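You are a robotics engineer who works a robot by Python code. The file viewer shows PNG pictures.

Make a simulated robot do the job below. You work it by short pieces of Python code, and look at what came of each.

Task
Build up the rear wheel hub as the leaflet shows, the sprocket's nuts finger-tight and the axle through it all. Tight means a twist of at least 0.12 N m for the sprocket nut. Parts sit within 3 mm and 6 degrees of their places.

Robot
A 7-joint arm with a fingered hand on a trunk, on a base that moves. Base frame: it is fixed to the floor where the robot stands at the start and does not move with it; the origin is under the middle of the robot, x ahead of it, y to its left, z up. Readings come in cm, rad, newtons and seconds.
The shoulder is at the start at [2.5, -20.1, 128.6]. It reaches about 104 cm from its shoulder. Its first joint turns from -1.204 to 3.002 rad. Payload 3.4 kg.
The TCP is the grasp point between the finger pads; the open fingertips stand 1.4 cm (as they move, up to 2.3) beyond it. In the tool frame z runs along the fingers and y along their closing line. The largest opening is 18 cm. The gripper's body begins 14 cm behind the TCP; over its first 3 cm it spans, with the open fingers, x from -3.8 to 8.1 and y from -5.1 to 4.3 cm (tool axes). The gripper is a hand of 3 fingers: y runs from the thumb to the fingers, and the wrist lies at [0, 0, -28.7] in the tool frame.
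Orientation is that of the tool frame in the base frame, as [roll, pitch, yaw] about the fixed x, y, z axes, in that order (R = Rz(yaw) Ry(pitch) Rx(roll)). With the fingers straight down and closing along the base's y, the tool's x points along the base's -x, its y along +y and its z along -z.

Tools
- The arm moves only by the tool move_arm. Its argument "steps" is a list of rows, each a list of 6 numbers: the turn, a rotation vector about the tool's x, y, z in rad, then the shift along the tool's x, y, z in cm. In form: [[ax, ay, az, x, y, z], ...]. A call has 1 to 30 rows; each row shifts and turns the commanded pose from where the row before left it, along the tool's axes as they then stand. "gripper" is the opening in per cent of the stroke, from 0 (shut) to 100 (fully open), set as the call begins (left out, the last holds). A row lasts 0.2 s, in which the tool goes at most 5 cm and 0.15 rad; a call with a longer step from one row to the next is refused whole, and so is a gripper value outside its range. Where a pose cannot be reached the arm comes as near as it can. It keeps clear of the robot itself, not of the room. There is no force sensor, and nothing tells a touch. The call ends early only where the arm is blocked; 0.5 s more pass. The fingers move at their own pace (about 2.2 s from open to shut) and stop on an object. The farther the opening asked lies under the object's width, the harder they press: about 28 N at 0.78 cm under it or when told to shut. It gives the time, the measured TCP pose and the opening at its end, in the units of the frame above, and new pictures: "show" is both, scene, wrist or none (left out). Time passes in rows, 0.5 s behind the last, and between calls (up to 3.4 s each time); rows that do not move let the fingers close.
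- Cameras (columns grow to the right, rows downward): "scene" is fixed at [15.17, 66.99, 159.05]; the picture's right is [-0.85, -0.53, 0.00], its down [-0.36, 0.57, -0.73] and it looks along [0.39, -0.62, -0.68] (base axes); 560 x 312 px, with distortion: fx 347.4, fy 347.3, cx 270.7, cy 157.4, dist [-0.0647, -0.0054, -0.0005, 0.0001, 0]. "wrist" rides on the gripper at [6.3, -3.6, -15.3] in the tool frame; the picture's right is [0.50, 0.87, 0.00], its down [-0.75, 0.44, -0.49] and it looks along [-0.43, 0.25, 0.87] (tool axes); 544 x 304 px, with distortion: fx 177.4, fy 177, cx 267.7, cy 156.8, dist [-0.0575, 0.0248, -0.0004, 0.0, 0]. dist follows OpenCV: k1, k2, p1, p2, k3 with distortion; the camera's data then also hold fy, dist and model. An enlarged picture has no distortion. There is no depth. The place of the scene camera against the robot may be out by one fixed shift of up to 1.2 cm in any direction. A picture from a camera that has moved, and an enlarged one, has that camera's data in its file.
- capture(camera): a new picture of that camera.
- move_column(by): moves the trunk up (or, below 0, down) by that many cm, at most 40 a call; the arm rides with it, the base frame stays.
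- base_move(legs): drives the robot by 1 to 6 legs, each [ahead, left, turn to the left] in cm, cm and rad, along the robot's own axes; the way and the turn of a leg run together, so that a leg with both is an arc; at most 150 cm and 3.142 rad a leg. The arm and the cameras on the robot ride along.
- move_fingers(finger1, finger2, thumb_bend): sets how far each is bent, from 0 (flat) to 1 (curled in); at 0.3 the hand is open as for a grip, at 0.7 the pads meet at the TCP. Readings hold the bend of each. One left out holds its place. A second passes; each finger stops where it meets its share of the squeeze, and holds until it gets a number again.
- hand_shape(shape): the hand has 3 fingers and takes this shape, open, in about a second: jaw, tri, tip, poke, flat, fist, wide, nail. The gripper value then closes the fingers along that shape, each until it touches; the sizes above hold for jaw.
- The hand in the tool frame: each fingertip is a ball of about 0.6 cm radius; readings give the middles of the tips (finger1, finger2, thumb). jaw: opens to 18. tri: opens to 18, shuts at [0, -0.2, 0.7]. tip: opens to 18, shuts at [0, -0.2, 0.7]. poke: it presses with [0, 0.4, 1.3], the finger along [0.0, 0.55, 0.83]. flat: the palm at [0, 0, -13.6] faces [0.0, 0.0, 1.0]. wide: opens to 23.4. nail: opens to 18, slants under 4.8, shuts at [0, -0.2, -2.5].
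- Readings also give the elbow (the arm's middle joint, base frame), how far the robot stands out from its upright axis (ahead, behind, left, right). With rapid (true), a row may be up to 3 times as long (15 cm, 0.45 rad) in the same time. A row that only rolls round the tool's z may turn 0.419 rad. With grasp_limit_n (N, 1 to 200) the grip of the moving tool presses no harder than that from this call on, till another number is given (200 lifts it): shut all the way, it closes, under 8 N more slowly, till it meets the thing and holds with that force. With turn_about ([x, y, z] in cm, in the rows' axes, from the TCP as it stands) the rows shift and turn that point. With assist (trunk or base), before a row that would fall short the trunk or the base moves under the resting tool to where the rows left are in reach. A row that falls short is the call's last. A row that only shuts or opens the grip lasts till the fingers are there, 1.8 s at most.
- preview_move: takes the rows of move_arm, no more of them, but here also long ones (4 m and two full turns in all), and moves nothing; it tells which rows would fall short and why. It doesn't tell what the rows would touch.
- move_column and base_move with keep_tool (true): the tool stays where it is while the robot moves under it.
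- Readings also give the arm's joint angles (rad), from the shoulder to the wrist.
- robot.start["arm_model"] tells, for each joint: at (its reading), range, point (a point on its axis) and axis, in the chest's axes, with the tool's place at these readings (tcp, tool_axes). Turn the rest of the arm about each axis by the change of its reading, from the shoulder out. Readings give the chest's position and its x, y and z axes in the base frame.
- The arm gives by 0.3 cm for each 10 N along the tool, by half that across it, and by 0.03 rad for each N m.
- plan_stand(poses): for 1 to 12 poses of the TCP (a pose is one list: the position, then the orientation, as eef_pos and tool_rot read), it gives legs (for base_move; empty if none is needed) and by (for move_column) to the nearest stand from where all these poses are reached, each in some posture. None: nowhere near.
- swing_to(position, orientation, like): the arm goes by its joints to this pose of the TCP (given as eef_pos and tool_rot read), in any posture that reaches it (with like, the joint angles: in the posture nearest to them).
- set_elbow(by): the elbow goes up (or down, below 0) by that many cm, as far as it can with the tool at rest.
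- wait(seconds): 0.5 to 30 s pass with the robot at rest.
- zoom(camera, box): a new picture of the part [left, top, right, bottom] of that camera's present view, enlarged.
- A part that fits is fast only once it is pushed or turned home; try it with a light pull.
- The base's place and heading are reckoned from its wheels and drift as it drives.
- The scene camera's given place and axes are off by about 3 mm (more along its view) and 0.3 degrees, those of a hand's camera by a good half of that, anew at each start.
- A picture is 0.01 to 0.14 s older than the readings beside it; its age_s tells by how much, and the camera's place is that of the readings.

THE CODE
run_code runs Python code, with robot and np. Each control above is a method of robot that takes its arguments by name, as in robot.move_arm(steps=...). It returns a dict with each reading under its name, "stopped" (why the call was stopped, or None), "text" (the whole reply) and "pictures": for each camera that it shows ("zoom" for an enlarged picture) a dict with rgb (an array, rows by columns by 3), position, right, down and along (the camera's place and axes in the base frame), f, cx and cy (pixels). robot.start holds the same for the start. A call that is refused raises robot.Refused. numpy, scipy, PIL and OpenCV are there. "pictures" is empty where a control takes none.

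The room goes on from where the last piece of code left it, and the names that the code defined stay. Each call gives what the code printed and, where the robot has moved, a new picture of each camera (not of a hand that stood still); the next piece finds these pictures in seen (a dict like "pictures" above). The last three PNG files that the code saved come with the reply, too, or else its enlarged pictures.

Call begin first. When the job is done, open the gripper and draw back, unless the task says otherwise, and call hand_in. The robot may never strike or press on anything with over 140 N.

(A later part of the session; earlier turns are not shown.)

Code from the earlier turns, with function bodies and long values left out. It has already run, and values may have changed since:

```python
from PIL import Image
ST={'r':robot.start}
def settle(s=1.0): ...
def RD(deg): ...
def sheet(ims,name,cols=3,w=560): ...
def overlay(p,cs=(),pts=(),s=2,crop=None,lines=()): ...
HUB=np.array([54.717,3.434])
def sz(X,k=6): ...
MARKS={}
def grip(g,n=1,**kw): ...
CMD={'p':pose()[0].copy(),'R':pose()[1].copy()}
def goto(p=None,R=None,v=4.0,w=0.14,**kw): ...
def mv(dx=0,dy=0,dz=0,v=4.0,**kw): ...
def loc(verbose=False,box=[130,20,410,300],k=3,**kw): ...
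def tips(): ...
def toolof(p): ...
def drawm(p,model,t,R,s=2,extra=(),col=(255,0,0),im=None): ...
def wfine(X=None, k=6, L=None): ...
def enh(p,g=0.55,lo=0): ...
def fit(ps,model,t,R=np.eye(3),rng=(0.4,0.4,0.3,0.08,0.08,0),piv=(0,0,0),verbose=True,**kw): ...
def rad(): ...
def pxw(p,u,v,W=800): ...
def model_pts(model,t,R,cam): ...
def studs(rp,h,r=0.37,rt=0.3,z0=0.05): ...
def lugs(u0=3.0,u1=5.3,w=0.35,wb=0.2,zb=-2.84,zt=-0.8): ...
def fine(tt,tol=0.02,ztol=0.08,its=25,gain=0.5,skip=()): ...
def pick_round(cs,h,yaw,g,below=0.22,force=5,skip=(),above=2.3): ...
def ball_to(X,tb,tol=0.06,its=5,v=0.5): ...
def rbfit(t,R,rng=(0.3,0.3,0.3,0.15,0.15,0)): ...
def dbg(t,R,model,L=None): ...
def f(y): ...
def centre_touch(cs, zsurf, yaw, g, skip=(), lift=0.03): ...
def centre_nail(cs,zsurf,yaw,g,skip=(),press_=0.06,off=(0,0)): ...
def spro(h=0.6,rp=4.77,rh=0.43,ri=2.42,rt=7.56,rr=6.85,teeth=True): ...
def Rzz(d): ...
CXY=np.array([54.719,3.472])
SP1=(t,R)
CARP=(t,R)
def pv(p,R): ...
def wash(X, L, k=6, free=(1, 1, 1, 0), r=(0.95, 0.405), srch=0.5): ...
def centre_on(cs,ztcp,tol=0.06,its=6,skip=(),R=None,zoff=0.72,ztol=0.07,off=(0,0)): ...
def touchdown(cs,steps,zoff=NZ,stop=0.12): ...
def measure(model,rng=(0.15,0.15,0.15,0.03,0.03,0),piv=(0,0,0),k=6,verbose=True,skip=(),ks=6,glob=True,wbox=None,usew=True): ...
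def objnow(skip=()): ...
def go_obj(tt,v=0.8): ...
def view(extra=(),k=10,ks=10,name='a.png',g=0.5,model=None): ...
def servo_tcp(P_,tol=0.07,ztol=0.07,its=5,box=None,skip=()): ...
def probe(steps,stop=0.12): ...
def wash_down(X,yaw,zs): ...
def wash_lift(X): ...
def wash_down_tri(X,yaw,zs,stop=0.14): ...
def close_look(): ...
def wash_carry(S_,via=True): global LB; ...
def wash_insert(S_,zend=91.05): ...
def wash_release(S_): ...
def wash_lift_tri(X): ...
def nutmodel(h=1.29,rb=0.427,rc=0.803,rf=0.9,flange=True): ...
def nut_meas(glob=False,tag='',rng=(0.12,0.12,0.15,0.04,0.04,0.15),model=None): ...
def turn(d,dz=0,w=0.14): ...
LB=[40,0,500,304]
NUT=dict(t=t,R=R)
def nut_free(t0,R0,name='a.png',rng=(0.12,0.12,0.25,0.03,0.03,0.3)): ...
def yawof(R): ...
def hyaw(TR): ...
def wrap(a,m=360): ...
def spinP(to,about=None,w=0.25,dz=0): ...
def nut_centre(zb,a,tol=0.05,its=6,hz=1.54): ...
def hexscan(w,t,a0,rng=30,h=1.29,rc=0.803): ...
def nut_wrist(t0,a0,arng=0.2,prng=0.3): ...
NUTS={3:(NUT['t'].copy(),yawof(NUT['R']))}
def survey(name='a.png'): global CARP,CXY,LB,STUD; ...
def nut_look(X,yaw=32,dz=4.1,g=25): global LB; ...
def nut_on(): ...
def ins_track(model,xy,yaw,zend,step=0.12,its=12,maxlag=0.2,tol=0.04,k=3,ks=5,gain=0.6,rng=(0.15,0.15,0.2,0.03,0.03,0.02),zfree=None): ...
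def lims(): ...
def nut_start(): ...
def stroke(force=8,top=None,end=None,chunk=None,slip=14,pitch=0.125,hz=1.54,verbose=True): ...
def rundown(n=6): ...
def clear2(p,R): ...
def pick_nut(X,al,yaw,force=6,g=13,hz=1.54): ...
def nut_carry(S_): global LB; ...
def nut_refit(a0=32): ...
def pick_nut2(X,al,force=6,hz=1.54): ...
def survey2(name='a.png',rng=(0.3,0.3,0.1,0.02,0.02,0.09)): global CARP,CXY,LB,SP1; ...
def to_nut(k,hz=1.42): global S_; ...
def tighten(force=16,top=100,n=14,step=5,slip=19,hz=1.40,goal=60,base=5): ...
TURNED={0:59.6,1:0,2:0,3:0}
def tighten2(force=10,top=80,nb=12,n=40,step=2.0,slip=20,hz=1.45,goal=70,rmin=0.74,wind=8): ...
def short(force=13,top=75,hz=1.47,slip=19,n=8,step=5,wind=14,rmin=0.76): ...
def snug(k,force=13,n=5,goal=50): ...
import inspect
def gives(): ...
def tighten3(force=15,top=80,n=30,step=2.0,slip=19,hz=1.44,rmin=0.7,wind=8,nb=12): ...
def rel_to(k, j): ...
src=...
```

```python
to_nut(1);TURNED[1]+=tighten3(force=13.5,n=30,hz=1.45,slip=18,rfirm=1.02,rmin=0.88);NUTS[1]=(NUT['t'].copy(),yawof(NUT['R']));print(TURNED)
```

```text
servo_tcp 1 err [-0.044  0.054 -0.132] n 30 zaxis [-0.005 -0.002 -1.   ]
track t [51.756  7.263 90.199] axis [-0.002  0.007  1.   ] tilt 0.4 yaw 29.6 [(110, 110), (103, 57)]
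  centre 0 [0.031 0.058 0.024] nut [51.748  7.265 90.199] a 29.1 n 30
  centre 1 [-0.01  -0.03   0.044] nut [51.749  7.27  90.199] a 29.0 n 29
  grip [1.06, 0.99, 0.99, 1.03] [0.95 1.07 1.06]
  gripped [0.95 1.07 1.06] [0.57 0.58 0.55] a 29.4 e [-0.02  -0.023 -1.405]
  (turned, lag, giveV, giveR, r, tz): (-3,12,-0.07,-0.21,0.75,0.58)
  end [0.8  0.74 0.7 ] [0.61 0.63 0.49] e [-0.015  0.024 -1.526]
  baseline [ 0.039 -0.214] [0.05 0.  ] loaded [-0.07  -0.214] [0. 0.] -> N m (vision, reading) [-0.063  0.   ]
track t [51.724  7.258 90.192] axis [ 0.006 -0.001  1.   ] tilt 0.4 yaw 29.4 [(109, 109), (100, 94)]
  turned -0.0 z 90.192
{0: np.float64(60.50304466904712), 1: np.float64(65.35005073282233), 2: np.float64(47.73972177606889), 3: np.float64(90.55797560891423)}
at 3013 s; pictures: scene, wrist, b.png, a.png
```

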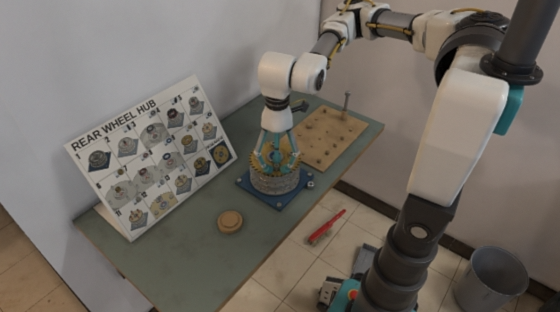

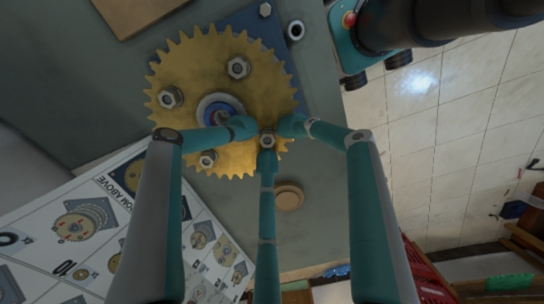

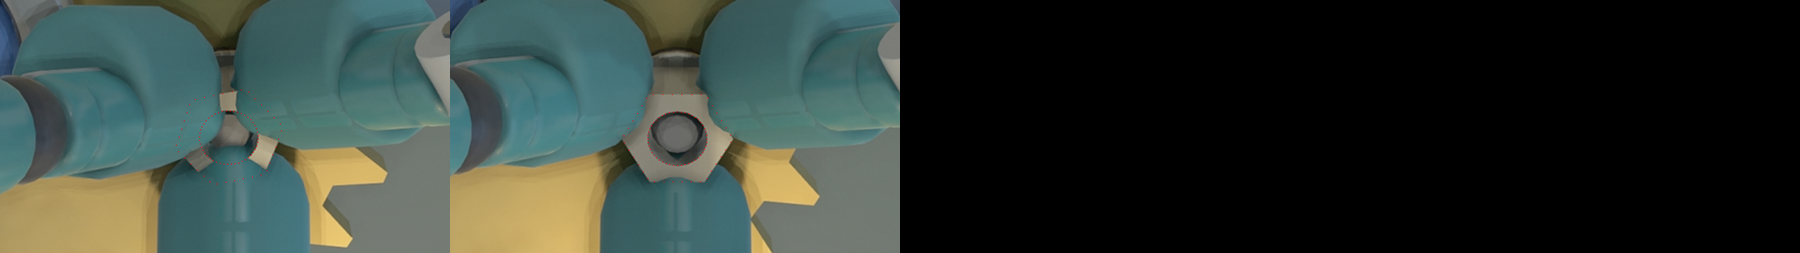

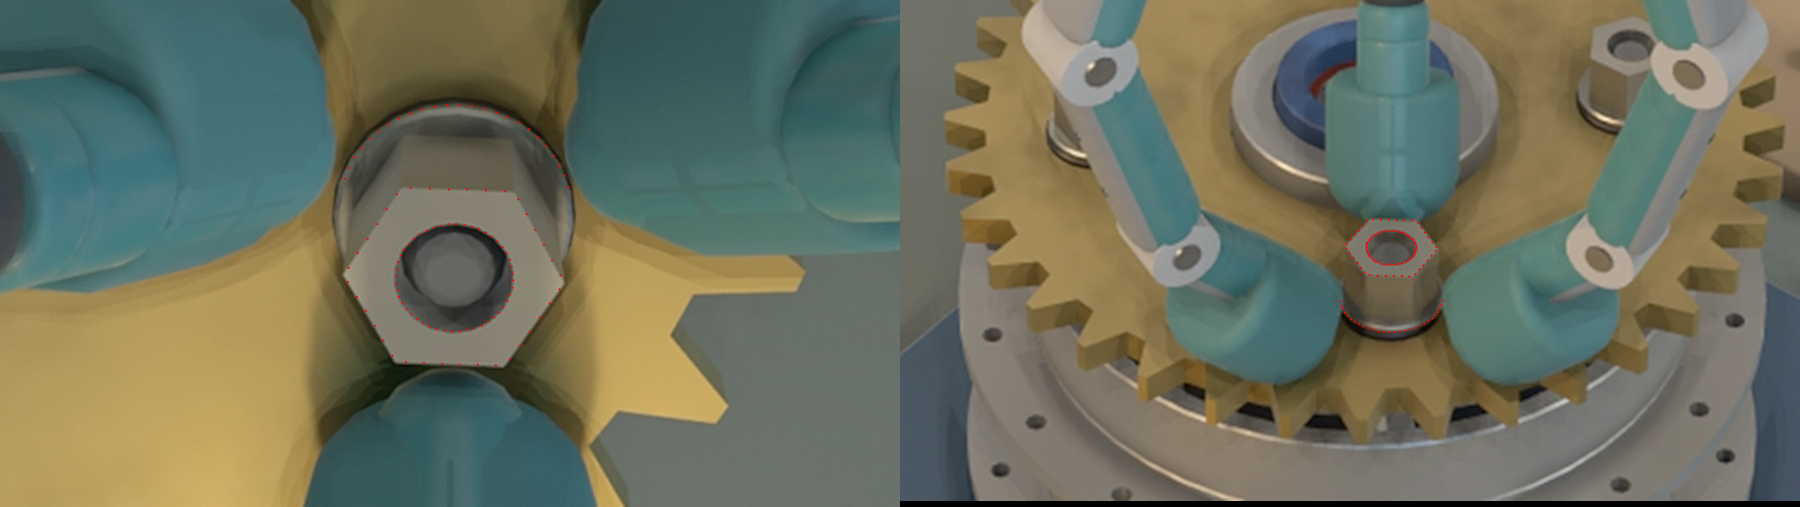

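```python
TURNED[1]+=tighten3(force=13.5,n=30,hz=1.53,slip=18,rfirm=1.04,rmin=0.88);NUTS[1]=(NUT['t'].copy(),yawof(NUT['R']));print(TURNED)
```

```text
centre 0 [0.012 0.009 0.041] nut [51.738  7.258 90.192] a 29.0 n 30
  centre 1 [ 0.002 -0.023 -0.021] nut [51.761  7.272 90.192] a 29.0 n 28
  grip [1.1, 1.09, 1.04, 1.04] [1.02 0.97 1.13]
  centre 0 [ 0.005 -0.03   0.036] nut [51.763  7.267 90.192] a 29.0 n 28
  grip [1.11, 1.1, 1.05, 1.05] [0.98 1.   1.17]
  gripped [0.98 1.   1.17] [0.67 0.67 0.6 ] a 29.9 e [-0.007 -0.032 -1.491]
  (turned, lag, giveV, giveR, r, tz): (0,9,0.05,0.08,1.08,0.66) (-0,12,0.07,-0.09,1.08,0.59) (0,13,0.39,0.19,1.06,0.56) (1,15,0.33,0.13,1.06,0.56) (1,16,0.68,0.41,1.07,0.60) (1,19,0.13,-0.06,1.11,0.60)
  end [1.09 1.07 1.17] [0.53 0.67 0.6 ] e [-0.006 -0.047 -1.527]
  baseline [-0.04  -0.235] [0.13  0.106] loaded [0.277 0.109] [0.221 0.165] -> N m (vision, reading) [0.185 0.2  ]
track t [51.703  7.203 90.197] axis [0.007 0.001 1.   ] tilt 0.4 yaw 29.8 [(108, 106), (100, 92)]
  turned 0.1 z 90.197
{0: np.float64(60.50304466904712), 1: np.float64(65.46589975011241), 2: np.float64(47.73972177606889), 3: np.float64(90.55797560891423)}
at 3052 s; pictures: scene, wrist, b.png, a.png
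```

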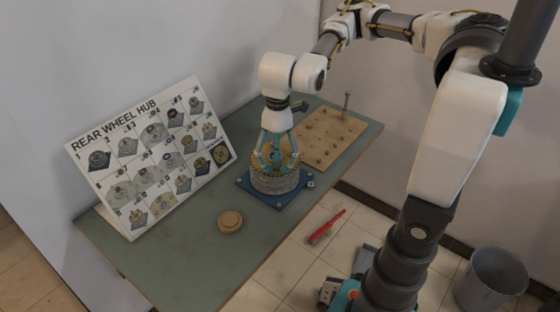

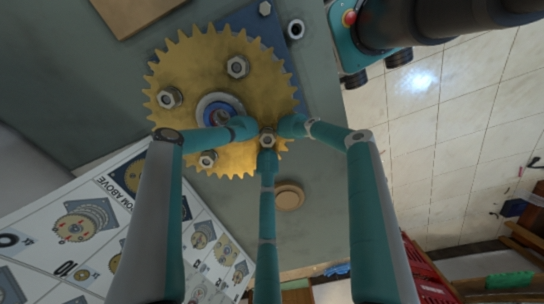

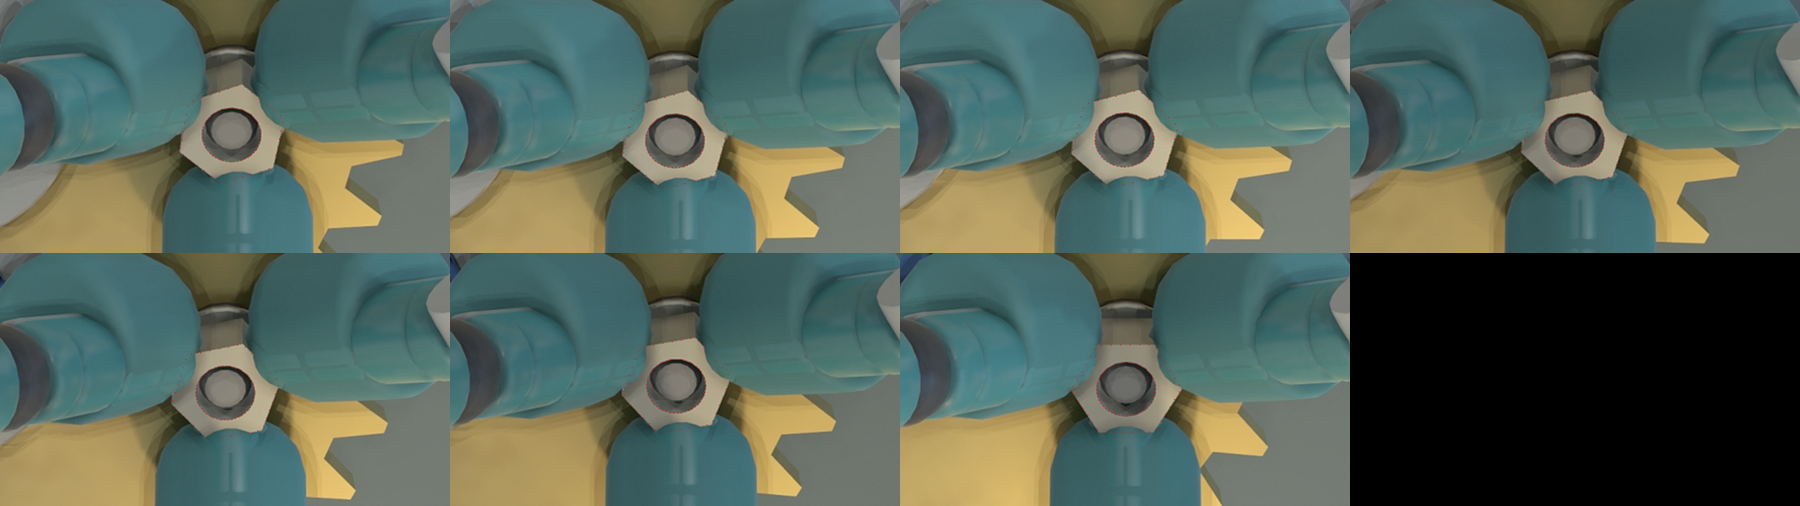

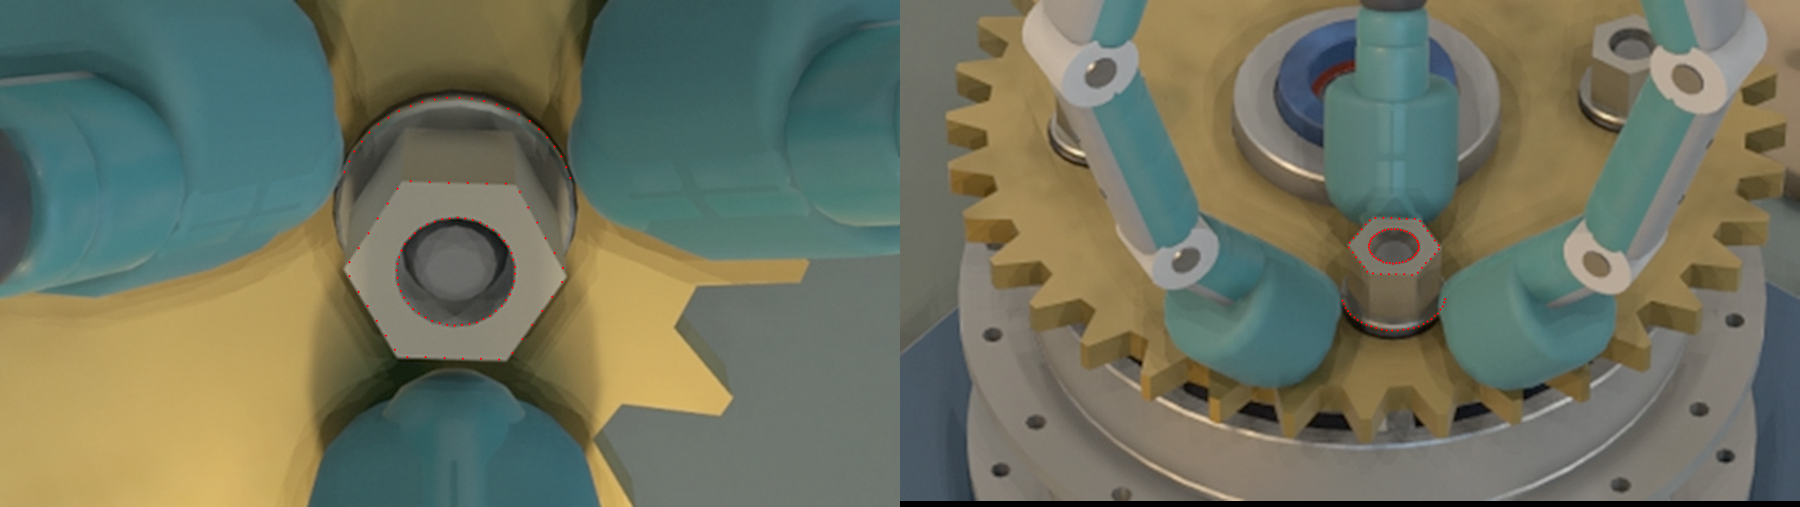

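```python
survey2();print(CARP[0],yawof(CARP[1]),SP1[0],yawof(SP1[1]))
```

```text
track t [54.628  3.404 89.475] axis [-0.001  0.002  1.   ] tilt 0.1 yaw -7.5 [(307, 282), (308, 283)]
track t [54.637  3.412 89.494] axis [-0.001 -0.     1.   ] tilt 0.0 yaw -8.3 [(207, 185), (235, 218)]
nut 0 [58.409  6.329 90.206] a 36.4 (rel. carrier 43.9) was (array([58.415,  6.354, 90.207]), np.float64(36.360094929575226))
nut 1 [51.709  7.204 90.196] a 29.3 (rel. carrier 36.8) was (array([51.703,  7.203, 90.197]), np.float64(29.814111367589113))
nut 2 [50.836  0.519 90.203] a 56.7 (rel. carrier 4.2) was (array([50.843,  0.601, 90.202]), np.float64(56.15107981263152))
nut 3 [57.523 -0.367 90.211] a 68.2 (rel. carrier 15.8) was (array([57.515, -0.33 , 90.211]), np.float64(67.74745215945069))
[54.628  3.404 89.475] -7.510928565700195 [54.637  3.412 89.494] -8.264200267938076
at 3057 s; pictures: scene, wrist, a.png
```

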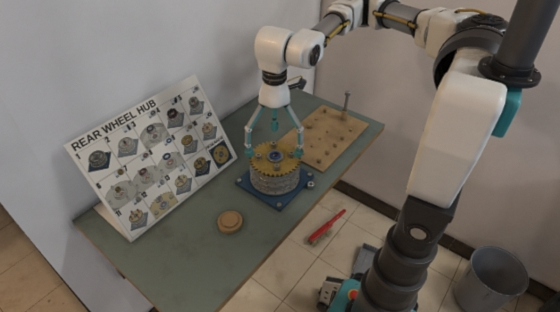

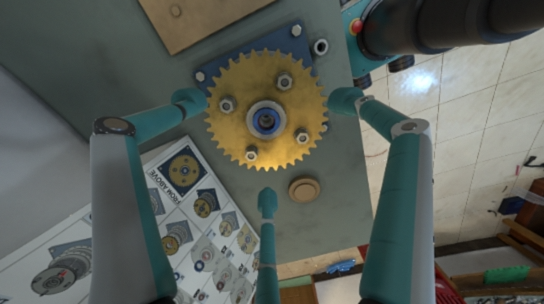

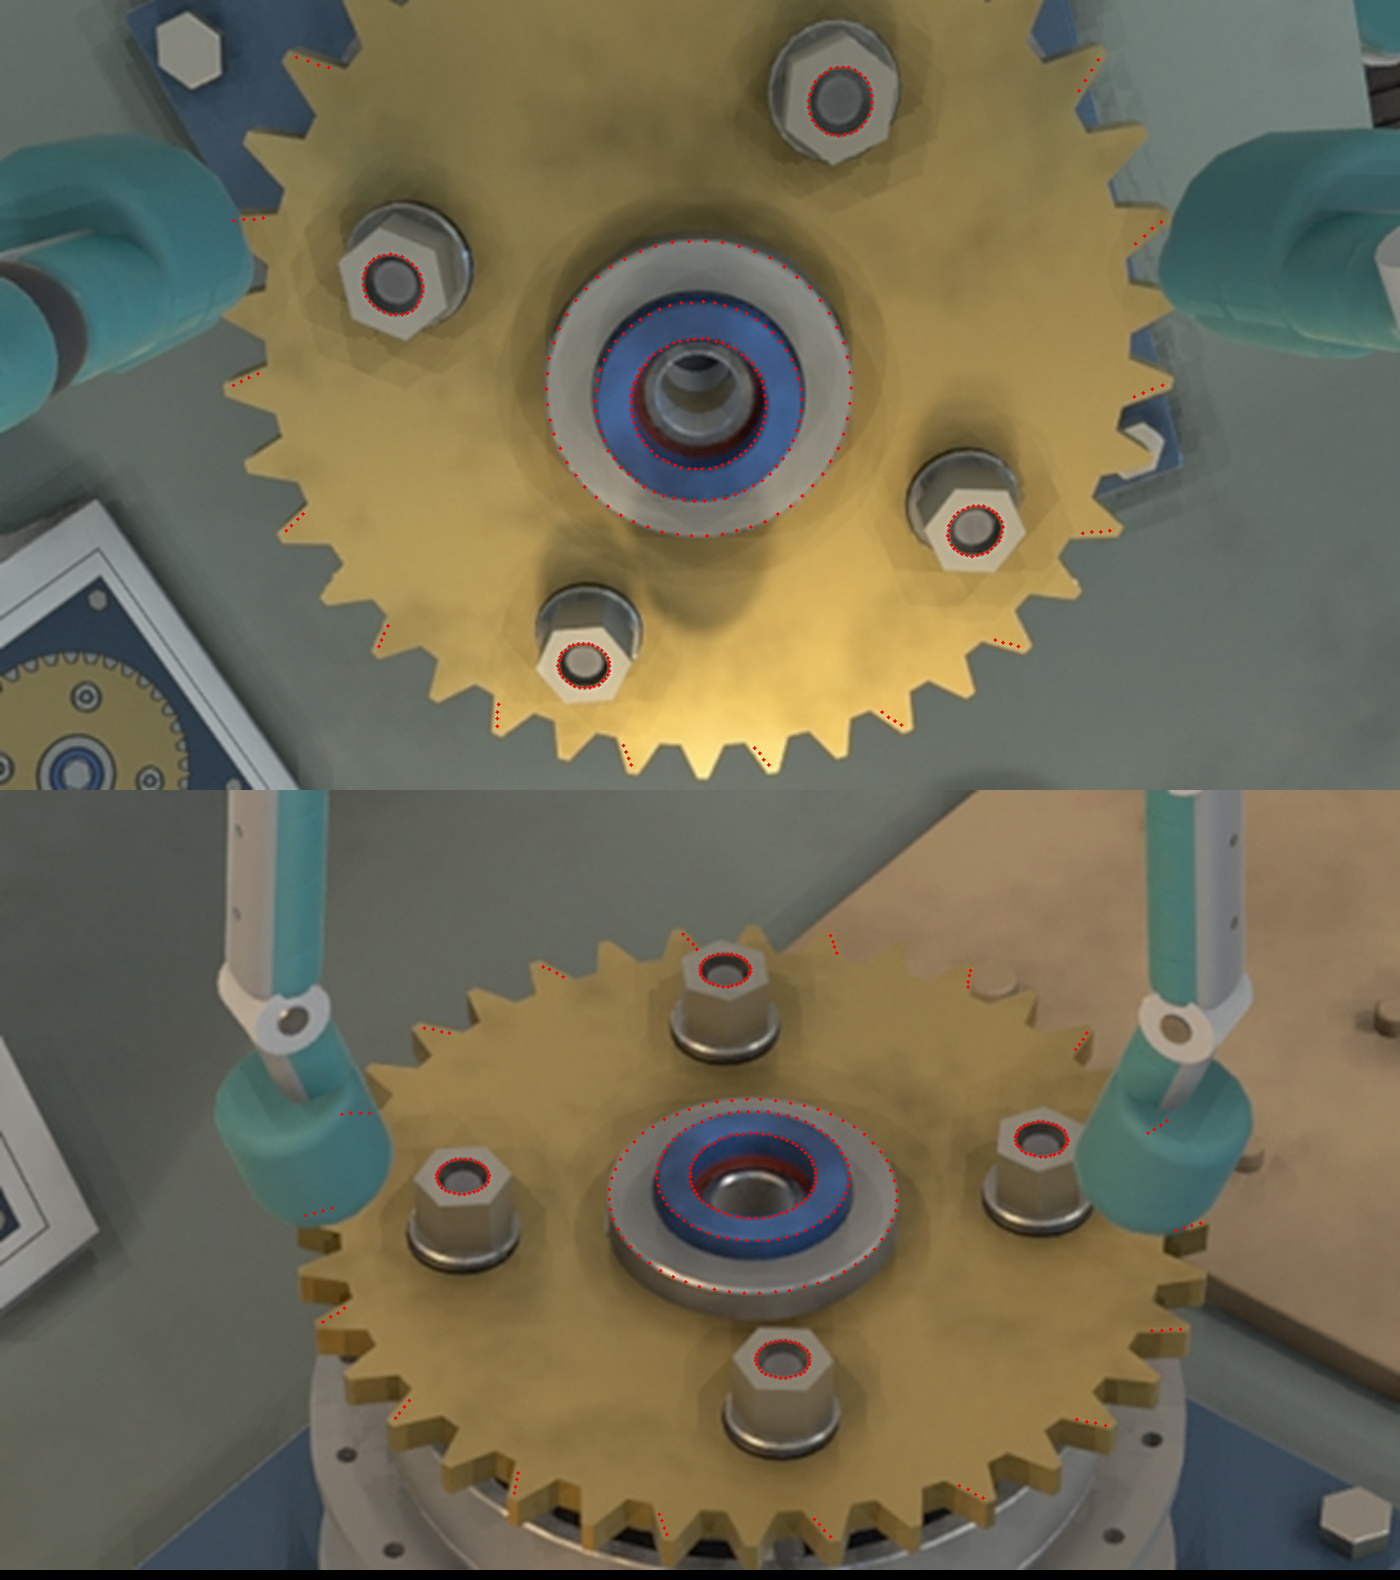

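```python
def cam_over(xy,z,its=5,tol=0.05):
    for i in range(its):
        settle(0.6);L=loc(box=LB);e=np.r_[xy,z]-L['position']
        if np.hypot(*e[:2])<tol or i==its-1: break
        mv(*(0.9*e),v=2 if np.linalg.norm(e)>1 else 0.6)
    print('cam',L['position'],'n',L.get('nloc'));return L
grip(40);L=cam_over(HUB[:2],109.6)
w=wfine(np.r_[HUB[:2],86],12,L=L)
Image.fromarray(enh(w,0.5)['rgb'] if isinstance(enh(w,0.5),dict) else enh(w,0.5)).save('c.png')
sheet([overlay(enh(w,0.5),[(*HUB[:2],87.1,0.62),(*HUB[:2],82,0.62),(*CXY,90.48,0.62)]),overlay(enh(w,0.5),[])],'a.png',2,900)
```

```text
cam [ 54.731   3.465 109.58 ] n 33
at 3065 s; pictures: scene, wrist, c.png, a.png
```

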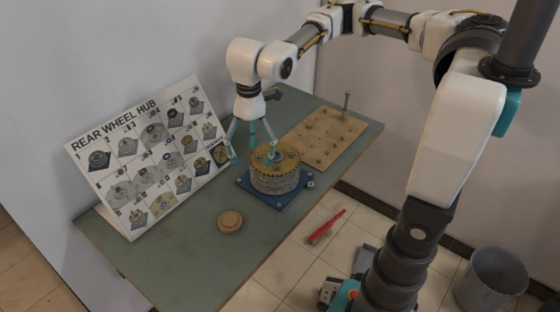

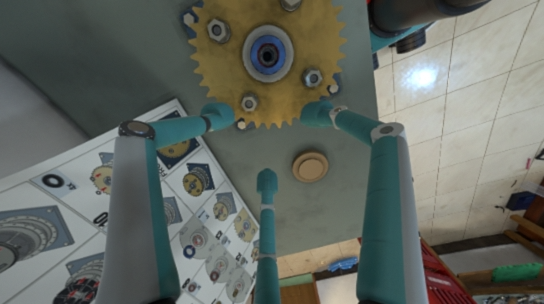

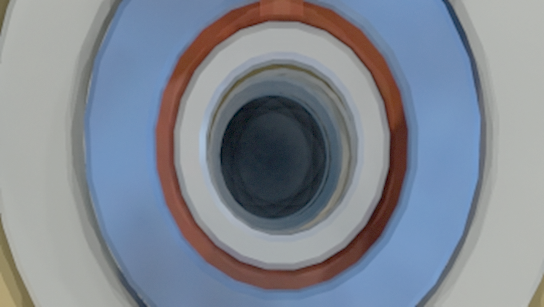

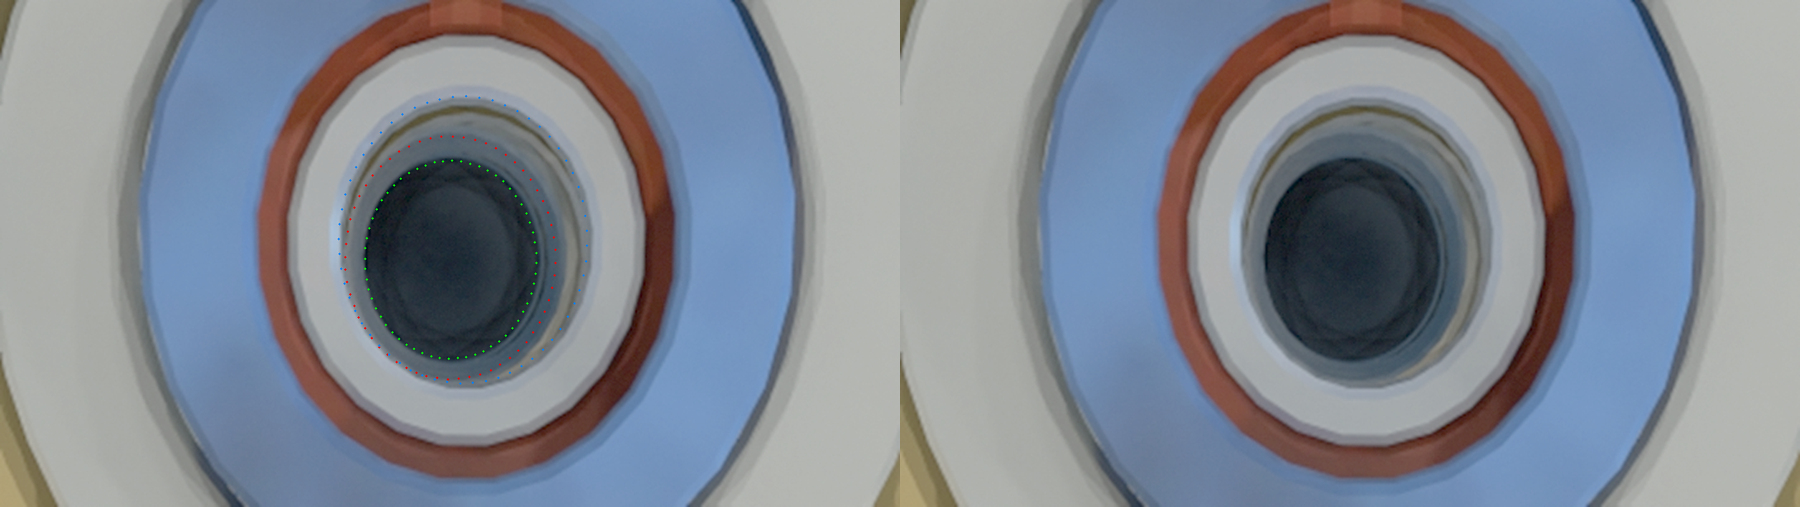

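```python
Mc=[('c',1.18,2.37,'all'),('c',1.61,1.58,'all'),('c',1.61,1.035,'all')]+[('o',(4.774*np.cos(a),4.774*np.sin(a),0),[('c',2.0,0.427,'all',32)]) for k,a in enumerate(np.radians([45,135,225,315]))]
def carnow(name=None,rng=(0.15,0.15,0.1,0.015,0.015,0.04)):
    global CARP,CXY
    L=loc(box=LB);c=np.r_[CXY,90.8];w=wfine(c,3,L=L);s=sz(c,7)
    t,R=fit([w,s],Mc,CARP[0],CARP[1],rng);CARP=(t,R);CXY=t[:2].copy()
    if name: sheet([drawm(enh(p,0.8),Mc,t,R) for p in (w,s)],name,2,900)
    print('  nloc',L.get('nloc'),'tcp',toolof(L)[0],'off',np.array(HUB[:2])-CXY)
    return t,R
goto([54.9,3.8,95.0],RD(32),v=2,gripper=100);settle(1.5);servo_tcp([*CXY,94],0.1,0.15,3);mv(dz=-3.35,v=1.0);servo_tcp([*CXY,90.62],0.08,0.08,4)
carnow('a.png');print(rad(),tips()[:,2])
```

```text
servo_tcp 1 err [ 0.066 -0.011 -0.14 ] n 35 zaxis [ 0.     0.005 -1.   ]
  servo_tcp 1 err [-0.01   0.021 -0.012] n 27 zaxis [ 0.001  0.006 -1.   ]
track t [54.626  3.405 89.475] axis [-0.001  0.002  1.   ] tilt 0.1 yaw -7.5 [(300, 267), (308, 282)]
  nloc 27 tcp [54.638  3.383 90.632] off [0.091 0.029]
[9.65 9.67 9.67] [0.72 0.69 0.74]
at 3073 s; pictures: scene, wrist, a.png
```

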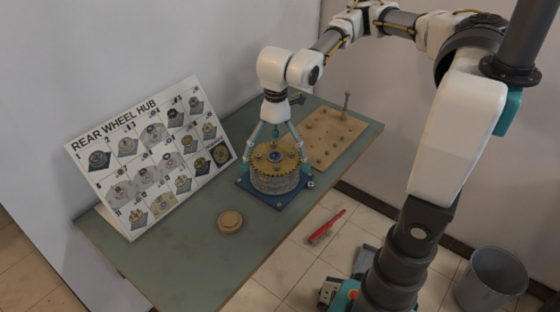

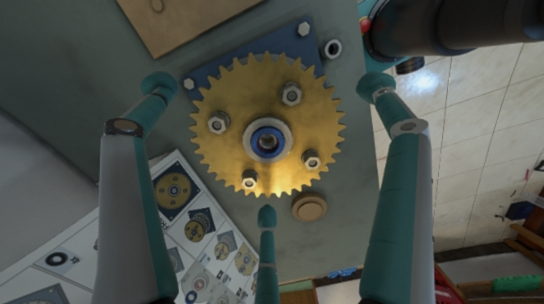

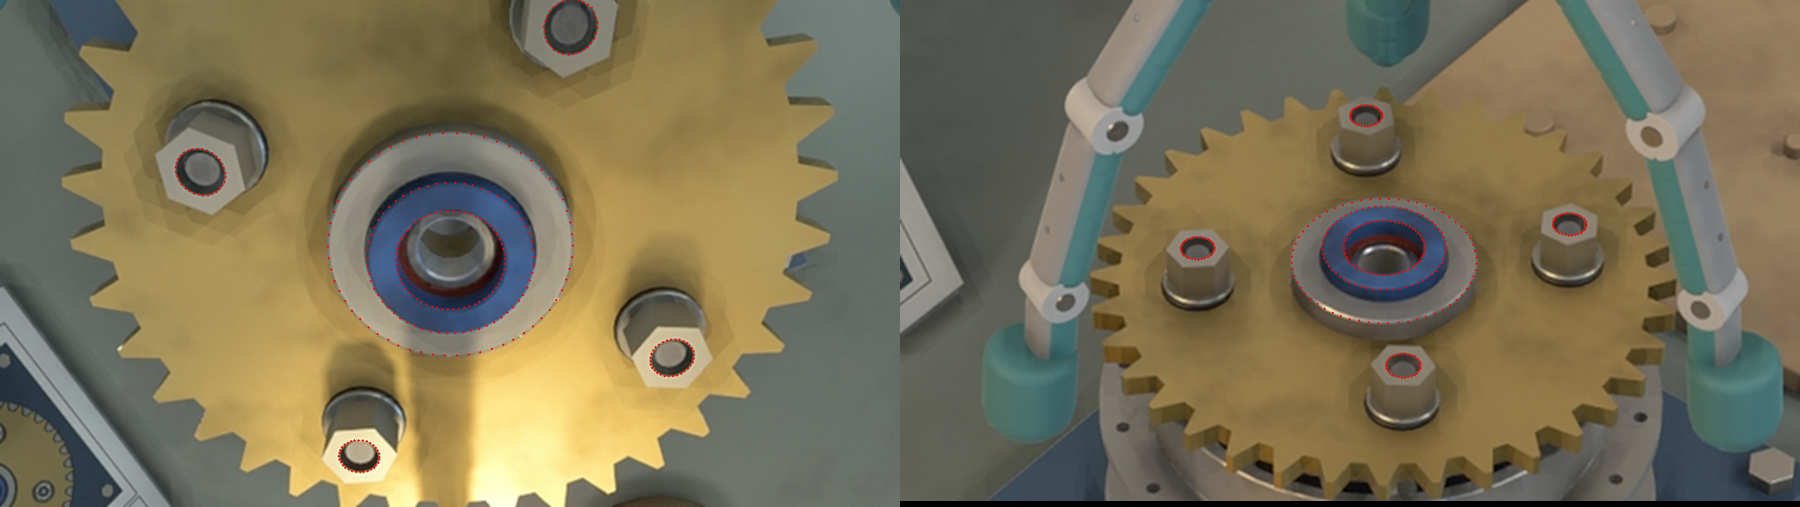

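```python
grip(0,grasp_limit_n=7);settle(1.5);print(rad(),tips()[:,2]);carnow('a.png')
```

```text
[7.41 7.85 7.36] [0.69 0.7  0.74]
track t [54.767  3.466 89.481] axis [-0.001  0.002  1.   ] tilt 0.1 yaw -8.4 [(307, 277), (308, 283)]
  nloc 27 tcp [54.564  3.31  90.559] off [-0.05  -0.032]
at 3076 s; pictures: scene, wrist, a.png
```

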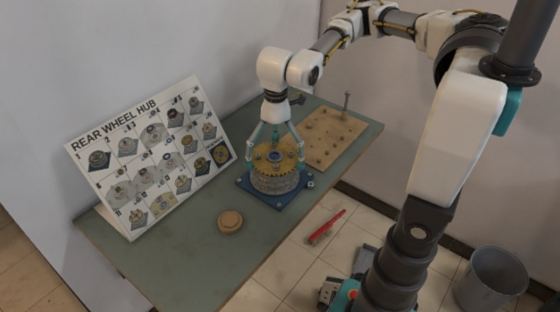

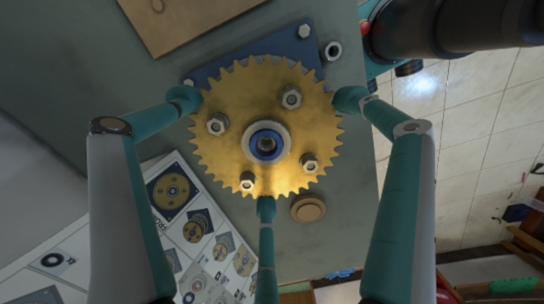

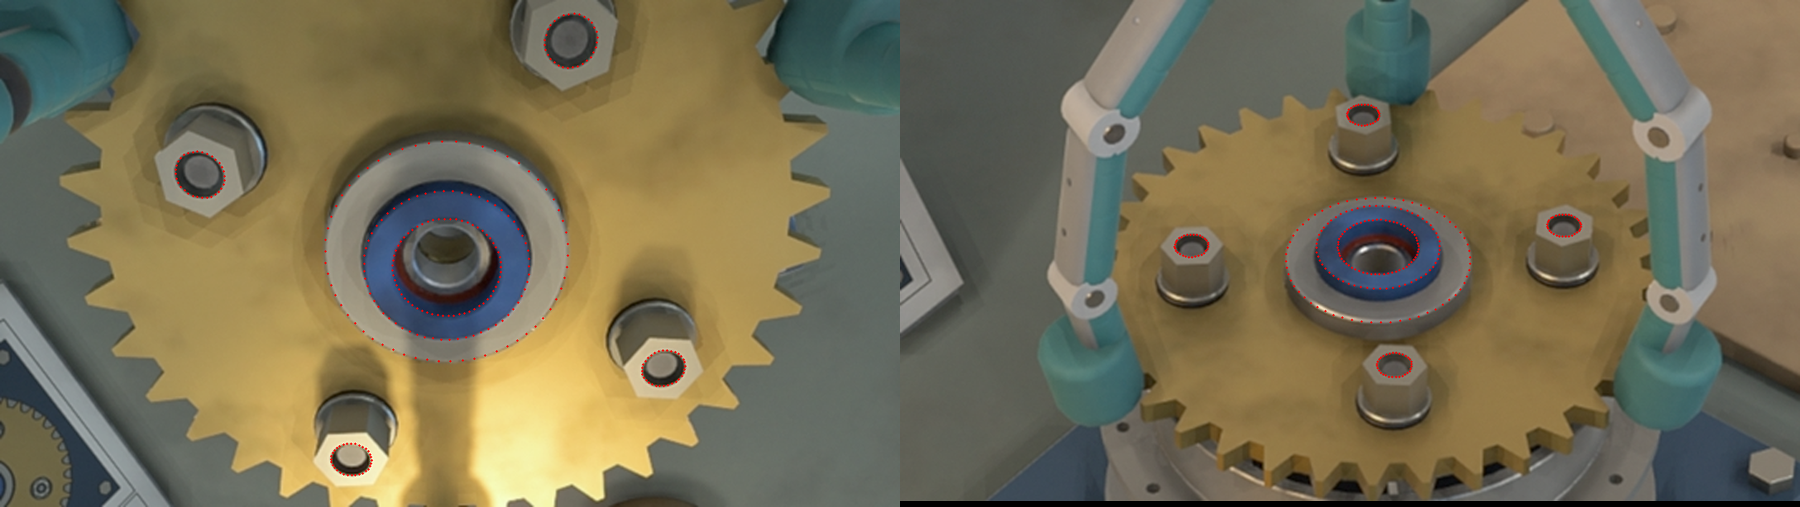

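```python
for i in range(12):
    t,R=CARP;e=np.array(HUB[:2])-t[:2];dy=-6.5-yawof(R)
    if np.hypot(*e)<0.015 and abs(dy)<0.7: break
    goto(CMD['p']+[*np.clip(0.9*e,-0.06,0.06),0],Rzz(np.clip(0.5*dy,-0.6,0.6) if abs(dy)>0.4 else 0)@CMD['R'],v=0.3,w=0.03);settle(0.6);carnow()
carnow('a.png');print(rad(),tips()[:,2])
```

```text
track t [54.764  3.462 89.485] axis [-0.001  0.002  1.   ] tilt 0.1 yaw -8.4 [(306, 274), (307, 280)]
  nloc 27 tcp [54.489  3.247 90.611] off [-0.047 -0.028]
track t [54.768  3.462 89.484] axis [-0.001  0.002  1.   ] tilt 0.1 yaw -8.1 [(307, 279), (308, 283)]
  nloc 27 tcp [54.568  3.272 90.596] off [-0.051 -0.028]
track t [54.756  3.464 89.488] axis [-0.001  0.002  1.   ] tilt 0.1 yaw -8.3 [(308, 277), (308, 285)]
  nloc 28 tcp [54.438  3.226 90.635] off [-0.039 -0.03 ]
track t [54.743  3.473 89.496] axis [-0.     0.003  1.   ] tilt 0.2 yaw -8.3 [(307, 267), (308, 284)]
  nloc 28 tcp [54.406  3.064 90.634] off [-0.026 -0.039]
track t [54.75   3.494 89.487] axis [-0.002  0.002  1.   ] tilt 0.2 yaw -8.0 [(307, 275), (308, 289)]
  nloc 29 tcp [54.391  3.116 90.586] off [-0.033 -0.06 ]
track t [54.75   3.494 89.482] axis [-0.002  0.001  1.   ] tilt 0.1 yaw -7.3 [(308, 269), (308, 284)]
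  nloc 29 tcp [54.444  3.075 90.505] off [-0.033 -0.06 ]
track t [54.744  3.486 89.486] axis [-0.001  0.002  1.   ] tilt 0.1 yaw -7.9 [(306, 267), (308, 285)]
  nloc 29 tcp [54.384  3.014 90.534] off [-0.027 -0.052]
track t [54.753  3.491 89.484] axis [-0.001  0.002  1.   ] tilt 0.1 yaw -7.3 [(307, 269), (308, 283)]
  nloc 29 tcp [54.408  2.993 90.594] off [-0.036 -0.057]
track t [54.75   3.494 89.483] axis [-0.002  0.002  1.   ] tilt 0.1 yaw -7.2 [(306, 270), (308, 287)]
  nloc 29 tcp [54.369  2.966 90.504] off [-0.033 -0.06 ]
track t [54.753  3.491 89.485] axis [-0.001  0.002  1.   ] tilt 0.1 yaw -7.8 [(307, 263), (308, 286)]
  nloc 30 tcp [54.252  2.876 90.602] off [-0.036 -0.057]
track t [54.773  3.46  89.479] axis [-0.002  0.002  1.   ] tilt 0.1 yaw -7.3 [(308, 263), (308, 284)]
  nloc 30 tcp [54.295  2.845 90.612] off [-0.056 -0.026]
track t [54.784  3.439 89.482] axis [-0.001  0.003  1.   ] tilt 0.2 yaw -5.4 [(285, 252), (278, 239)]
  nloc 31 tcp [54.098  2.643 91.342] off [-0.067 -0.005]
track t [54.782  3.438 89.481] axis [-0.     0.003  1.   ] tilt 0.2 yaw -5.4 [(285, 251), (278, 237)]
  nloc 31 tcp [54.098  2.643 91.342] off [-0.065 -0.004]
[4.05 4.25 4.47] [0.65 0.61 0.56]
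at 3097 s; pictures: scene, wrist, a.png
```

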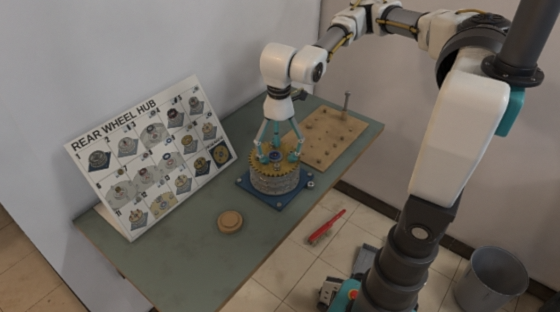

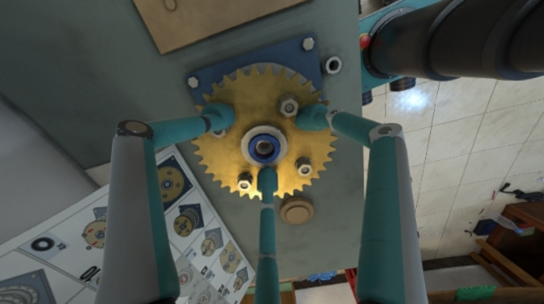

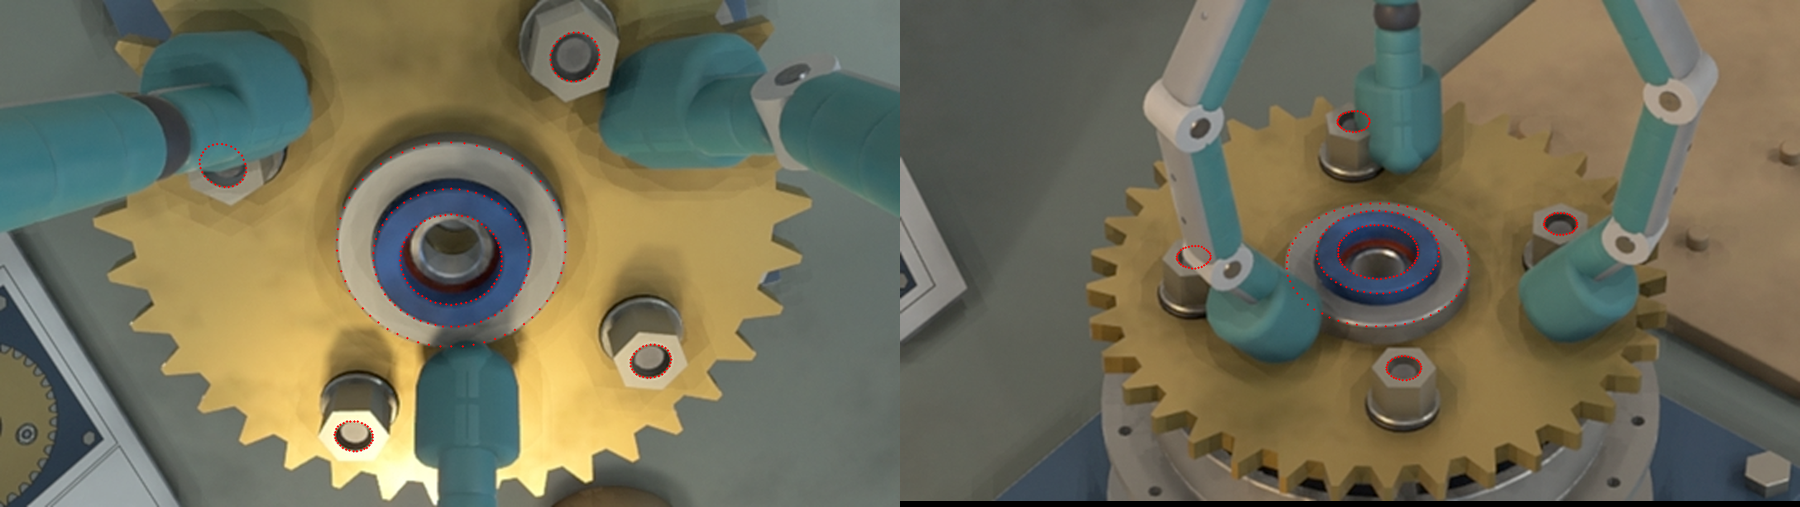

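```python
print(ST['r']['width'])
goto(CMD['p']+[0,0,4.5],v=1.0,gripper=42);settle(0.8);survey2();print(np.array(HUB[:2])-CXY,yawof(CARP[1]))
```

```text
7.55
track t [54.784  3.431 89.483] axis [-0.001  0.002  1.   ] tilt 0.1 yaw -5.1 [(307, 278), (308, 277)]
track t [54.791  3.457 89.503] axis [-0. -0.  1.] tilt 0.0 yaw -5.8 [(217, 180), (238, 212)]
nut 0 [58.436  6.505 90.204] a 37.9 (rel. carrier 43.0) was (array([58.409,  6.329, 90.206]), np.float64(36.360094929575226))
nut 1 [51.713  7.109 90.194] a 31.8 (rel. carrier 37.0) was (array([51.709,  7.204, 90.196]), np.float64(29.314111367589113))
nut 2 [51.107  0.385 90.194] a 58.7 (rel. carrier 3.8) was (array([50.836,  0.519, 90.203]), np.float64(56.65107981263152))
nut 3 [57.842 -0.217 90.195] a 70.2 (rel. carrier 15.4) was (array([57.523, -0.367, 90.211]), np.float64(68.24745215945069))
[-0.067  0.003] -5.138384331356903
at 3103 s; pictures: scene, wrist, a.png
```

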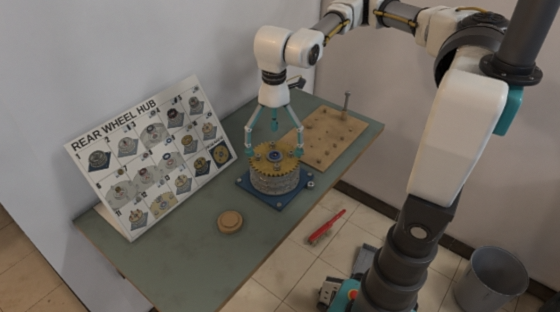

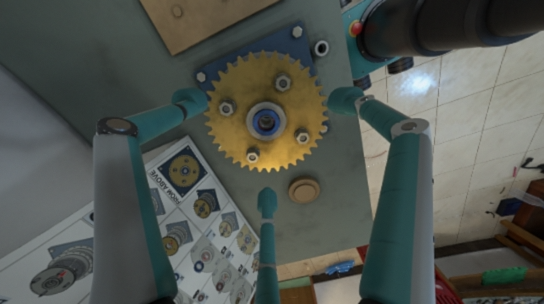

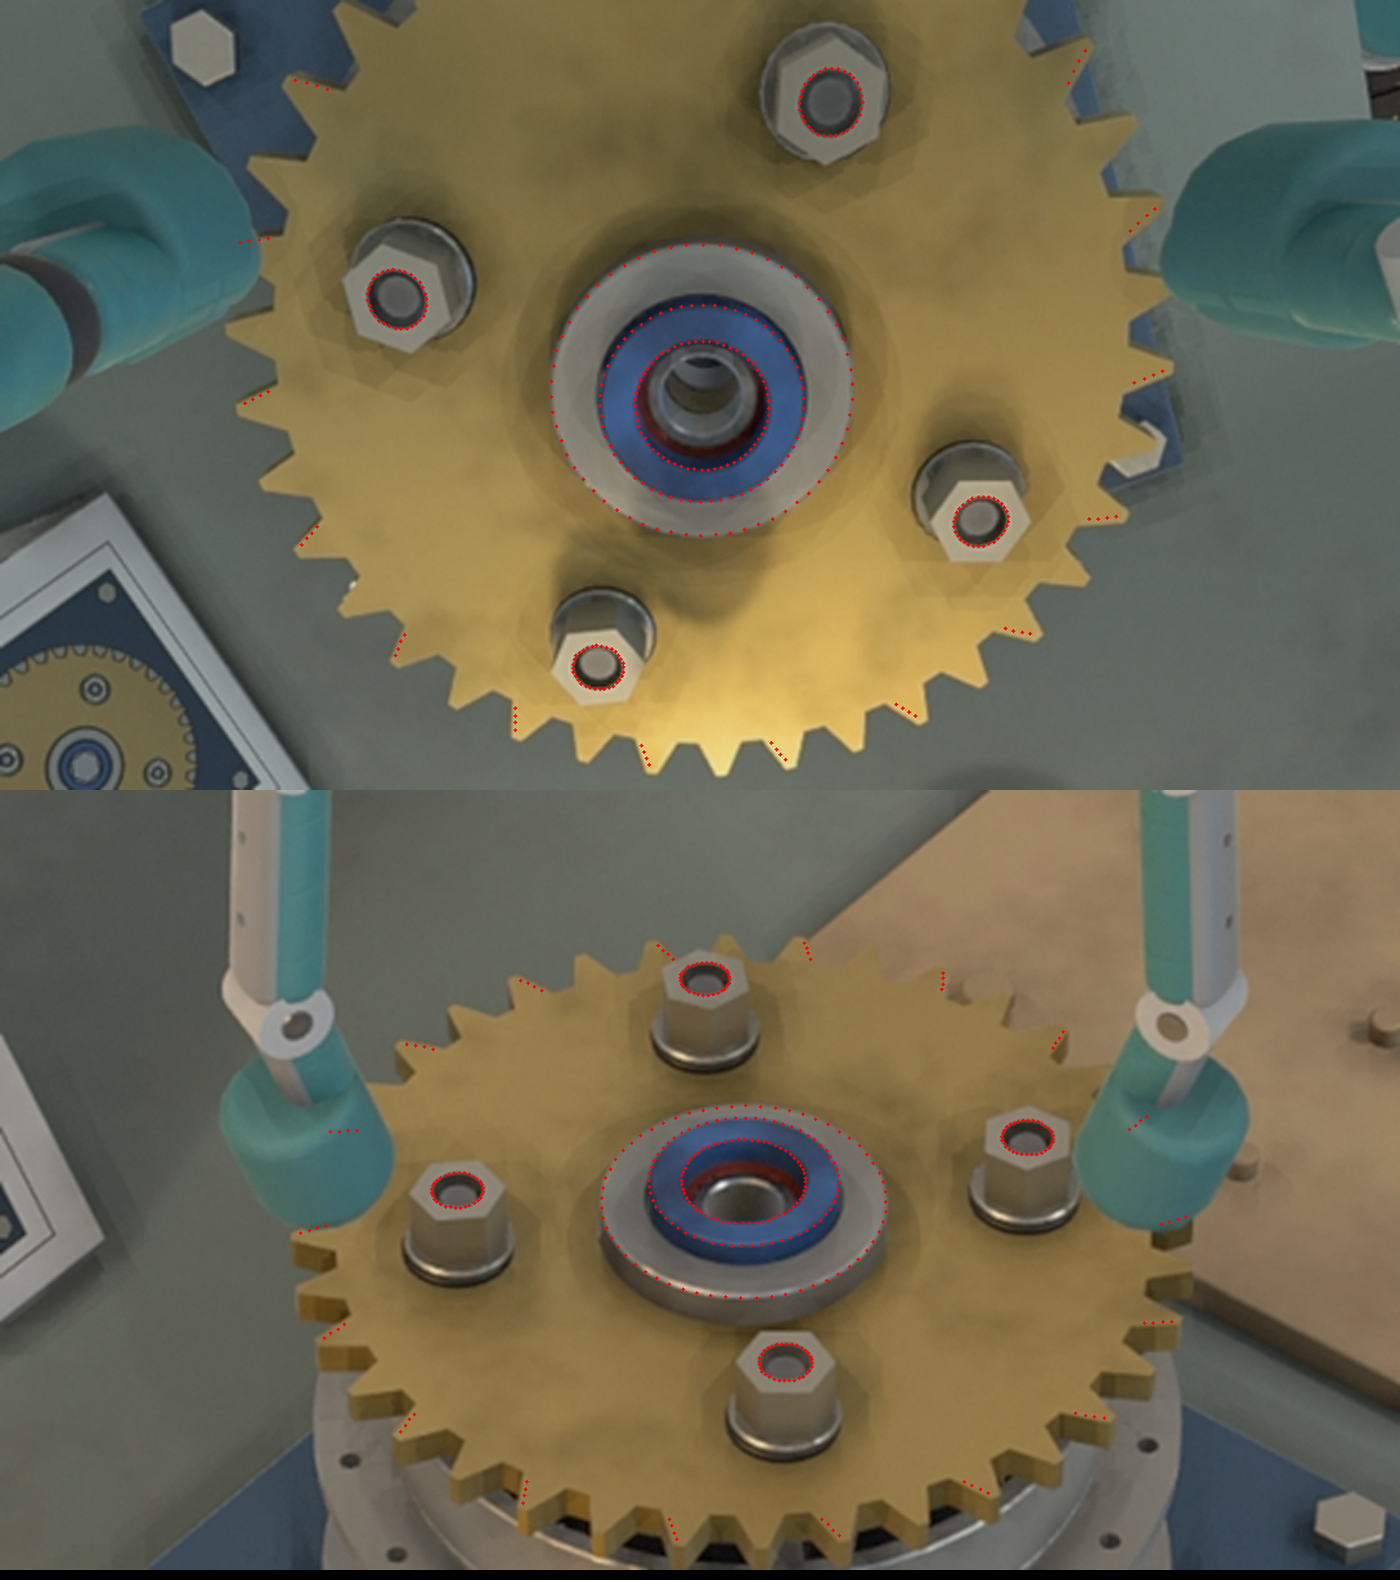

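```python
grip(22);settle(1.5)
COL=np.array([43.985,0.122,81.93])
for psi in (32,40,47,55):
    print(psi,clear2(np.r_[COL[:2],82.2],RD(psi)))
pv(np.r_[COL[:2],95.5],RD(47));pv(np.r_[COL[:2],88],RD(47));pv(np.r_[COL[:2],82.2],RD(47))
print(ST['r']['joint angles'],ST['r']['elbow'],ST['r']['trunk travel left (down, up)']);print(list(MARKS.keys()))
```

```text
32 {'spro': -0.38, 'hub': 0.59, 'spro_lift': -0.38}
40 {'spro': 0.52, 'hub': 1.27, 'spro_lift': 0.52}
47 {'spro': 1.32, 'hub': 1.89, 'spro_lift': 1.32}
55 {'spro': 0.41, 'hub': 1.18, 'spro_lift': 0.41}
would fall short: row 1 (row 1: joint 4 at its end (1 is at the shoulder); short by 3.6 cm and 0.087 rad; another posture of the arm reaches the last pose; with assist the robot looks for a place from which the rows are in reach)
fingertips at the last pose, as now bent (base frame): [[41.5, -0.6, 94.9], [44.5, 2.6, 94.9], [45.8, -1.7, 94.9]]
would fall short: row 1 (row 1: joint 4, 6 at its end (1 is at the shoulder); short by 1.3 cm and 0.017 rad; another posture of the arm reaches the last pose; with assist the robot looks for a place from which the rows are in reach)
fingertips at the last pose, as now bent (base frame): [[41.5, -0.6, 87.4], [44.5, 2.6, 87.4], [45.8, -1.7, 87.4]]
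every row is in reach
fingertips at the last pose, as now bent (base frame): [[41.5, -0.6, 81.6], [44.5, 2.6, 81.6], [45.8, -1.7, 81.6]]
[1.463, 0.648, -1.576, 2.274, 1.445, -1.576, -0.499] [46.68, -31.68, 124.75] [-39.4, 14.8]
['L0', 'L1', 'L2', 'L3', 'L4', 'L5', 'L6', 'L7', 'L8', 'L9', 'L10', 'L11', 'L12', 'L13', 'L14', 'L15', 'L16', 'L17', 'L18', 'L19', 'L20', 'L21', 'L22', 'L23', 'L24', 'L25', 'L26', 'L27', 'L28', 'L29', 'L30', 'L31', 'L32', 'L33', 'L34', 'L35', 'L36', 'L37', 'L38', 'L39', 'L40', 'L41', 'L42', 'L43', 'L44', 'L45', 'L46', 'L47', 'L48', 'L49', 'L50', 'L51', 'L52', 'L53', 'L54', 'b1', 'b2', 'b3', 'collar', 'peg0', 'peg1', 'peg2', 'peg3', 'bc1', 'pg4', 'pg5', 'pg6', 'b4', 'bc2', 'bc3', 'spg']
at 3106 s; pictures: scene, wrist
```

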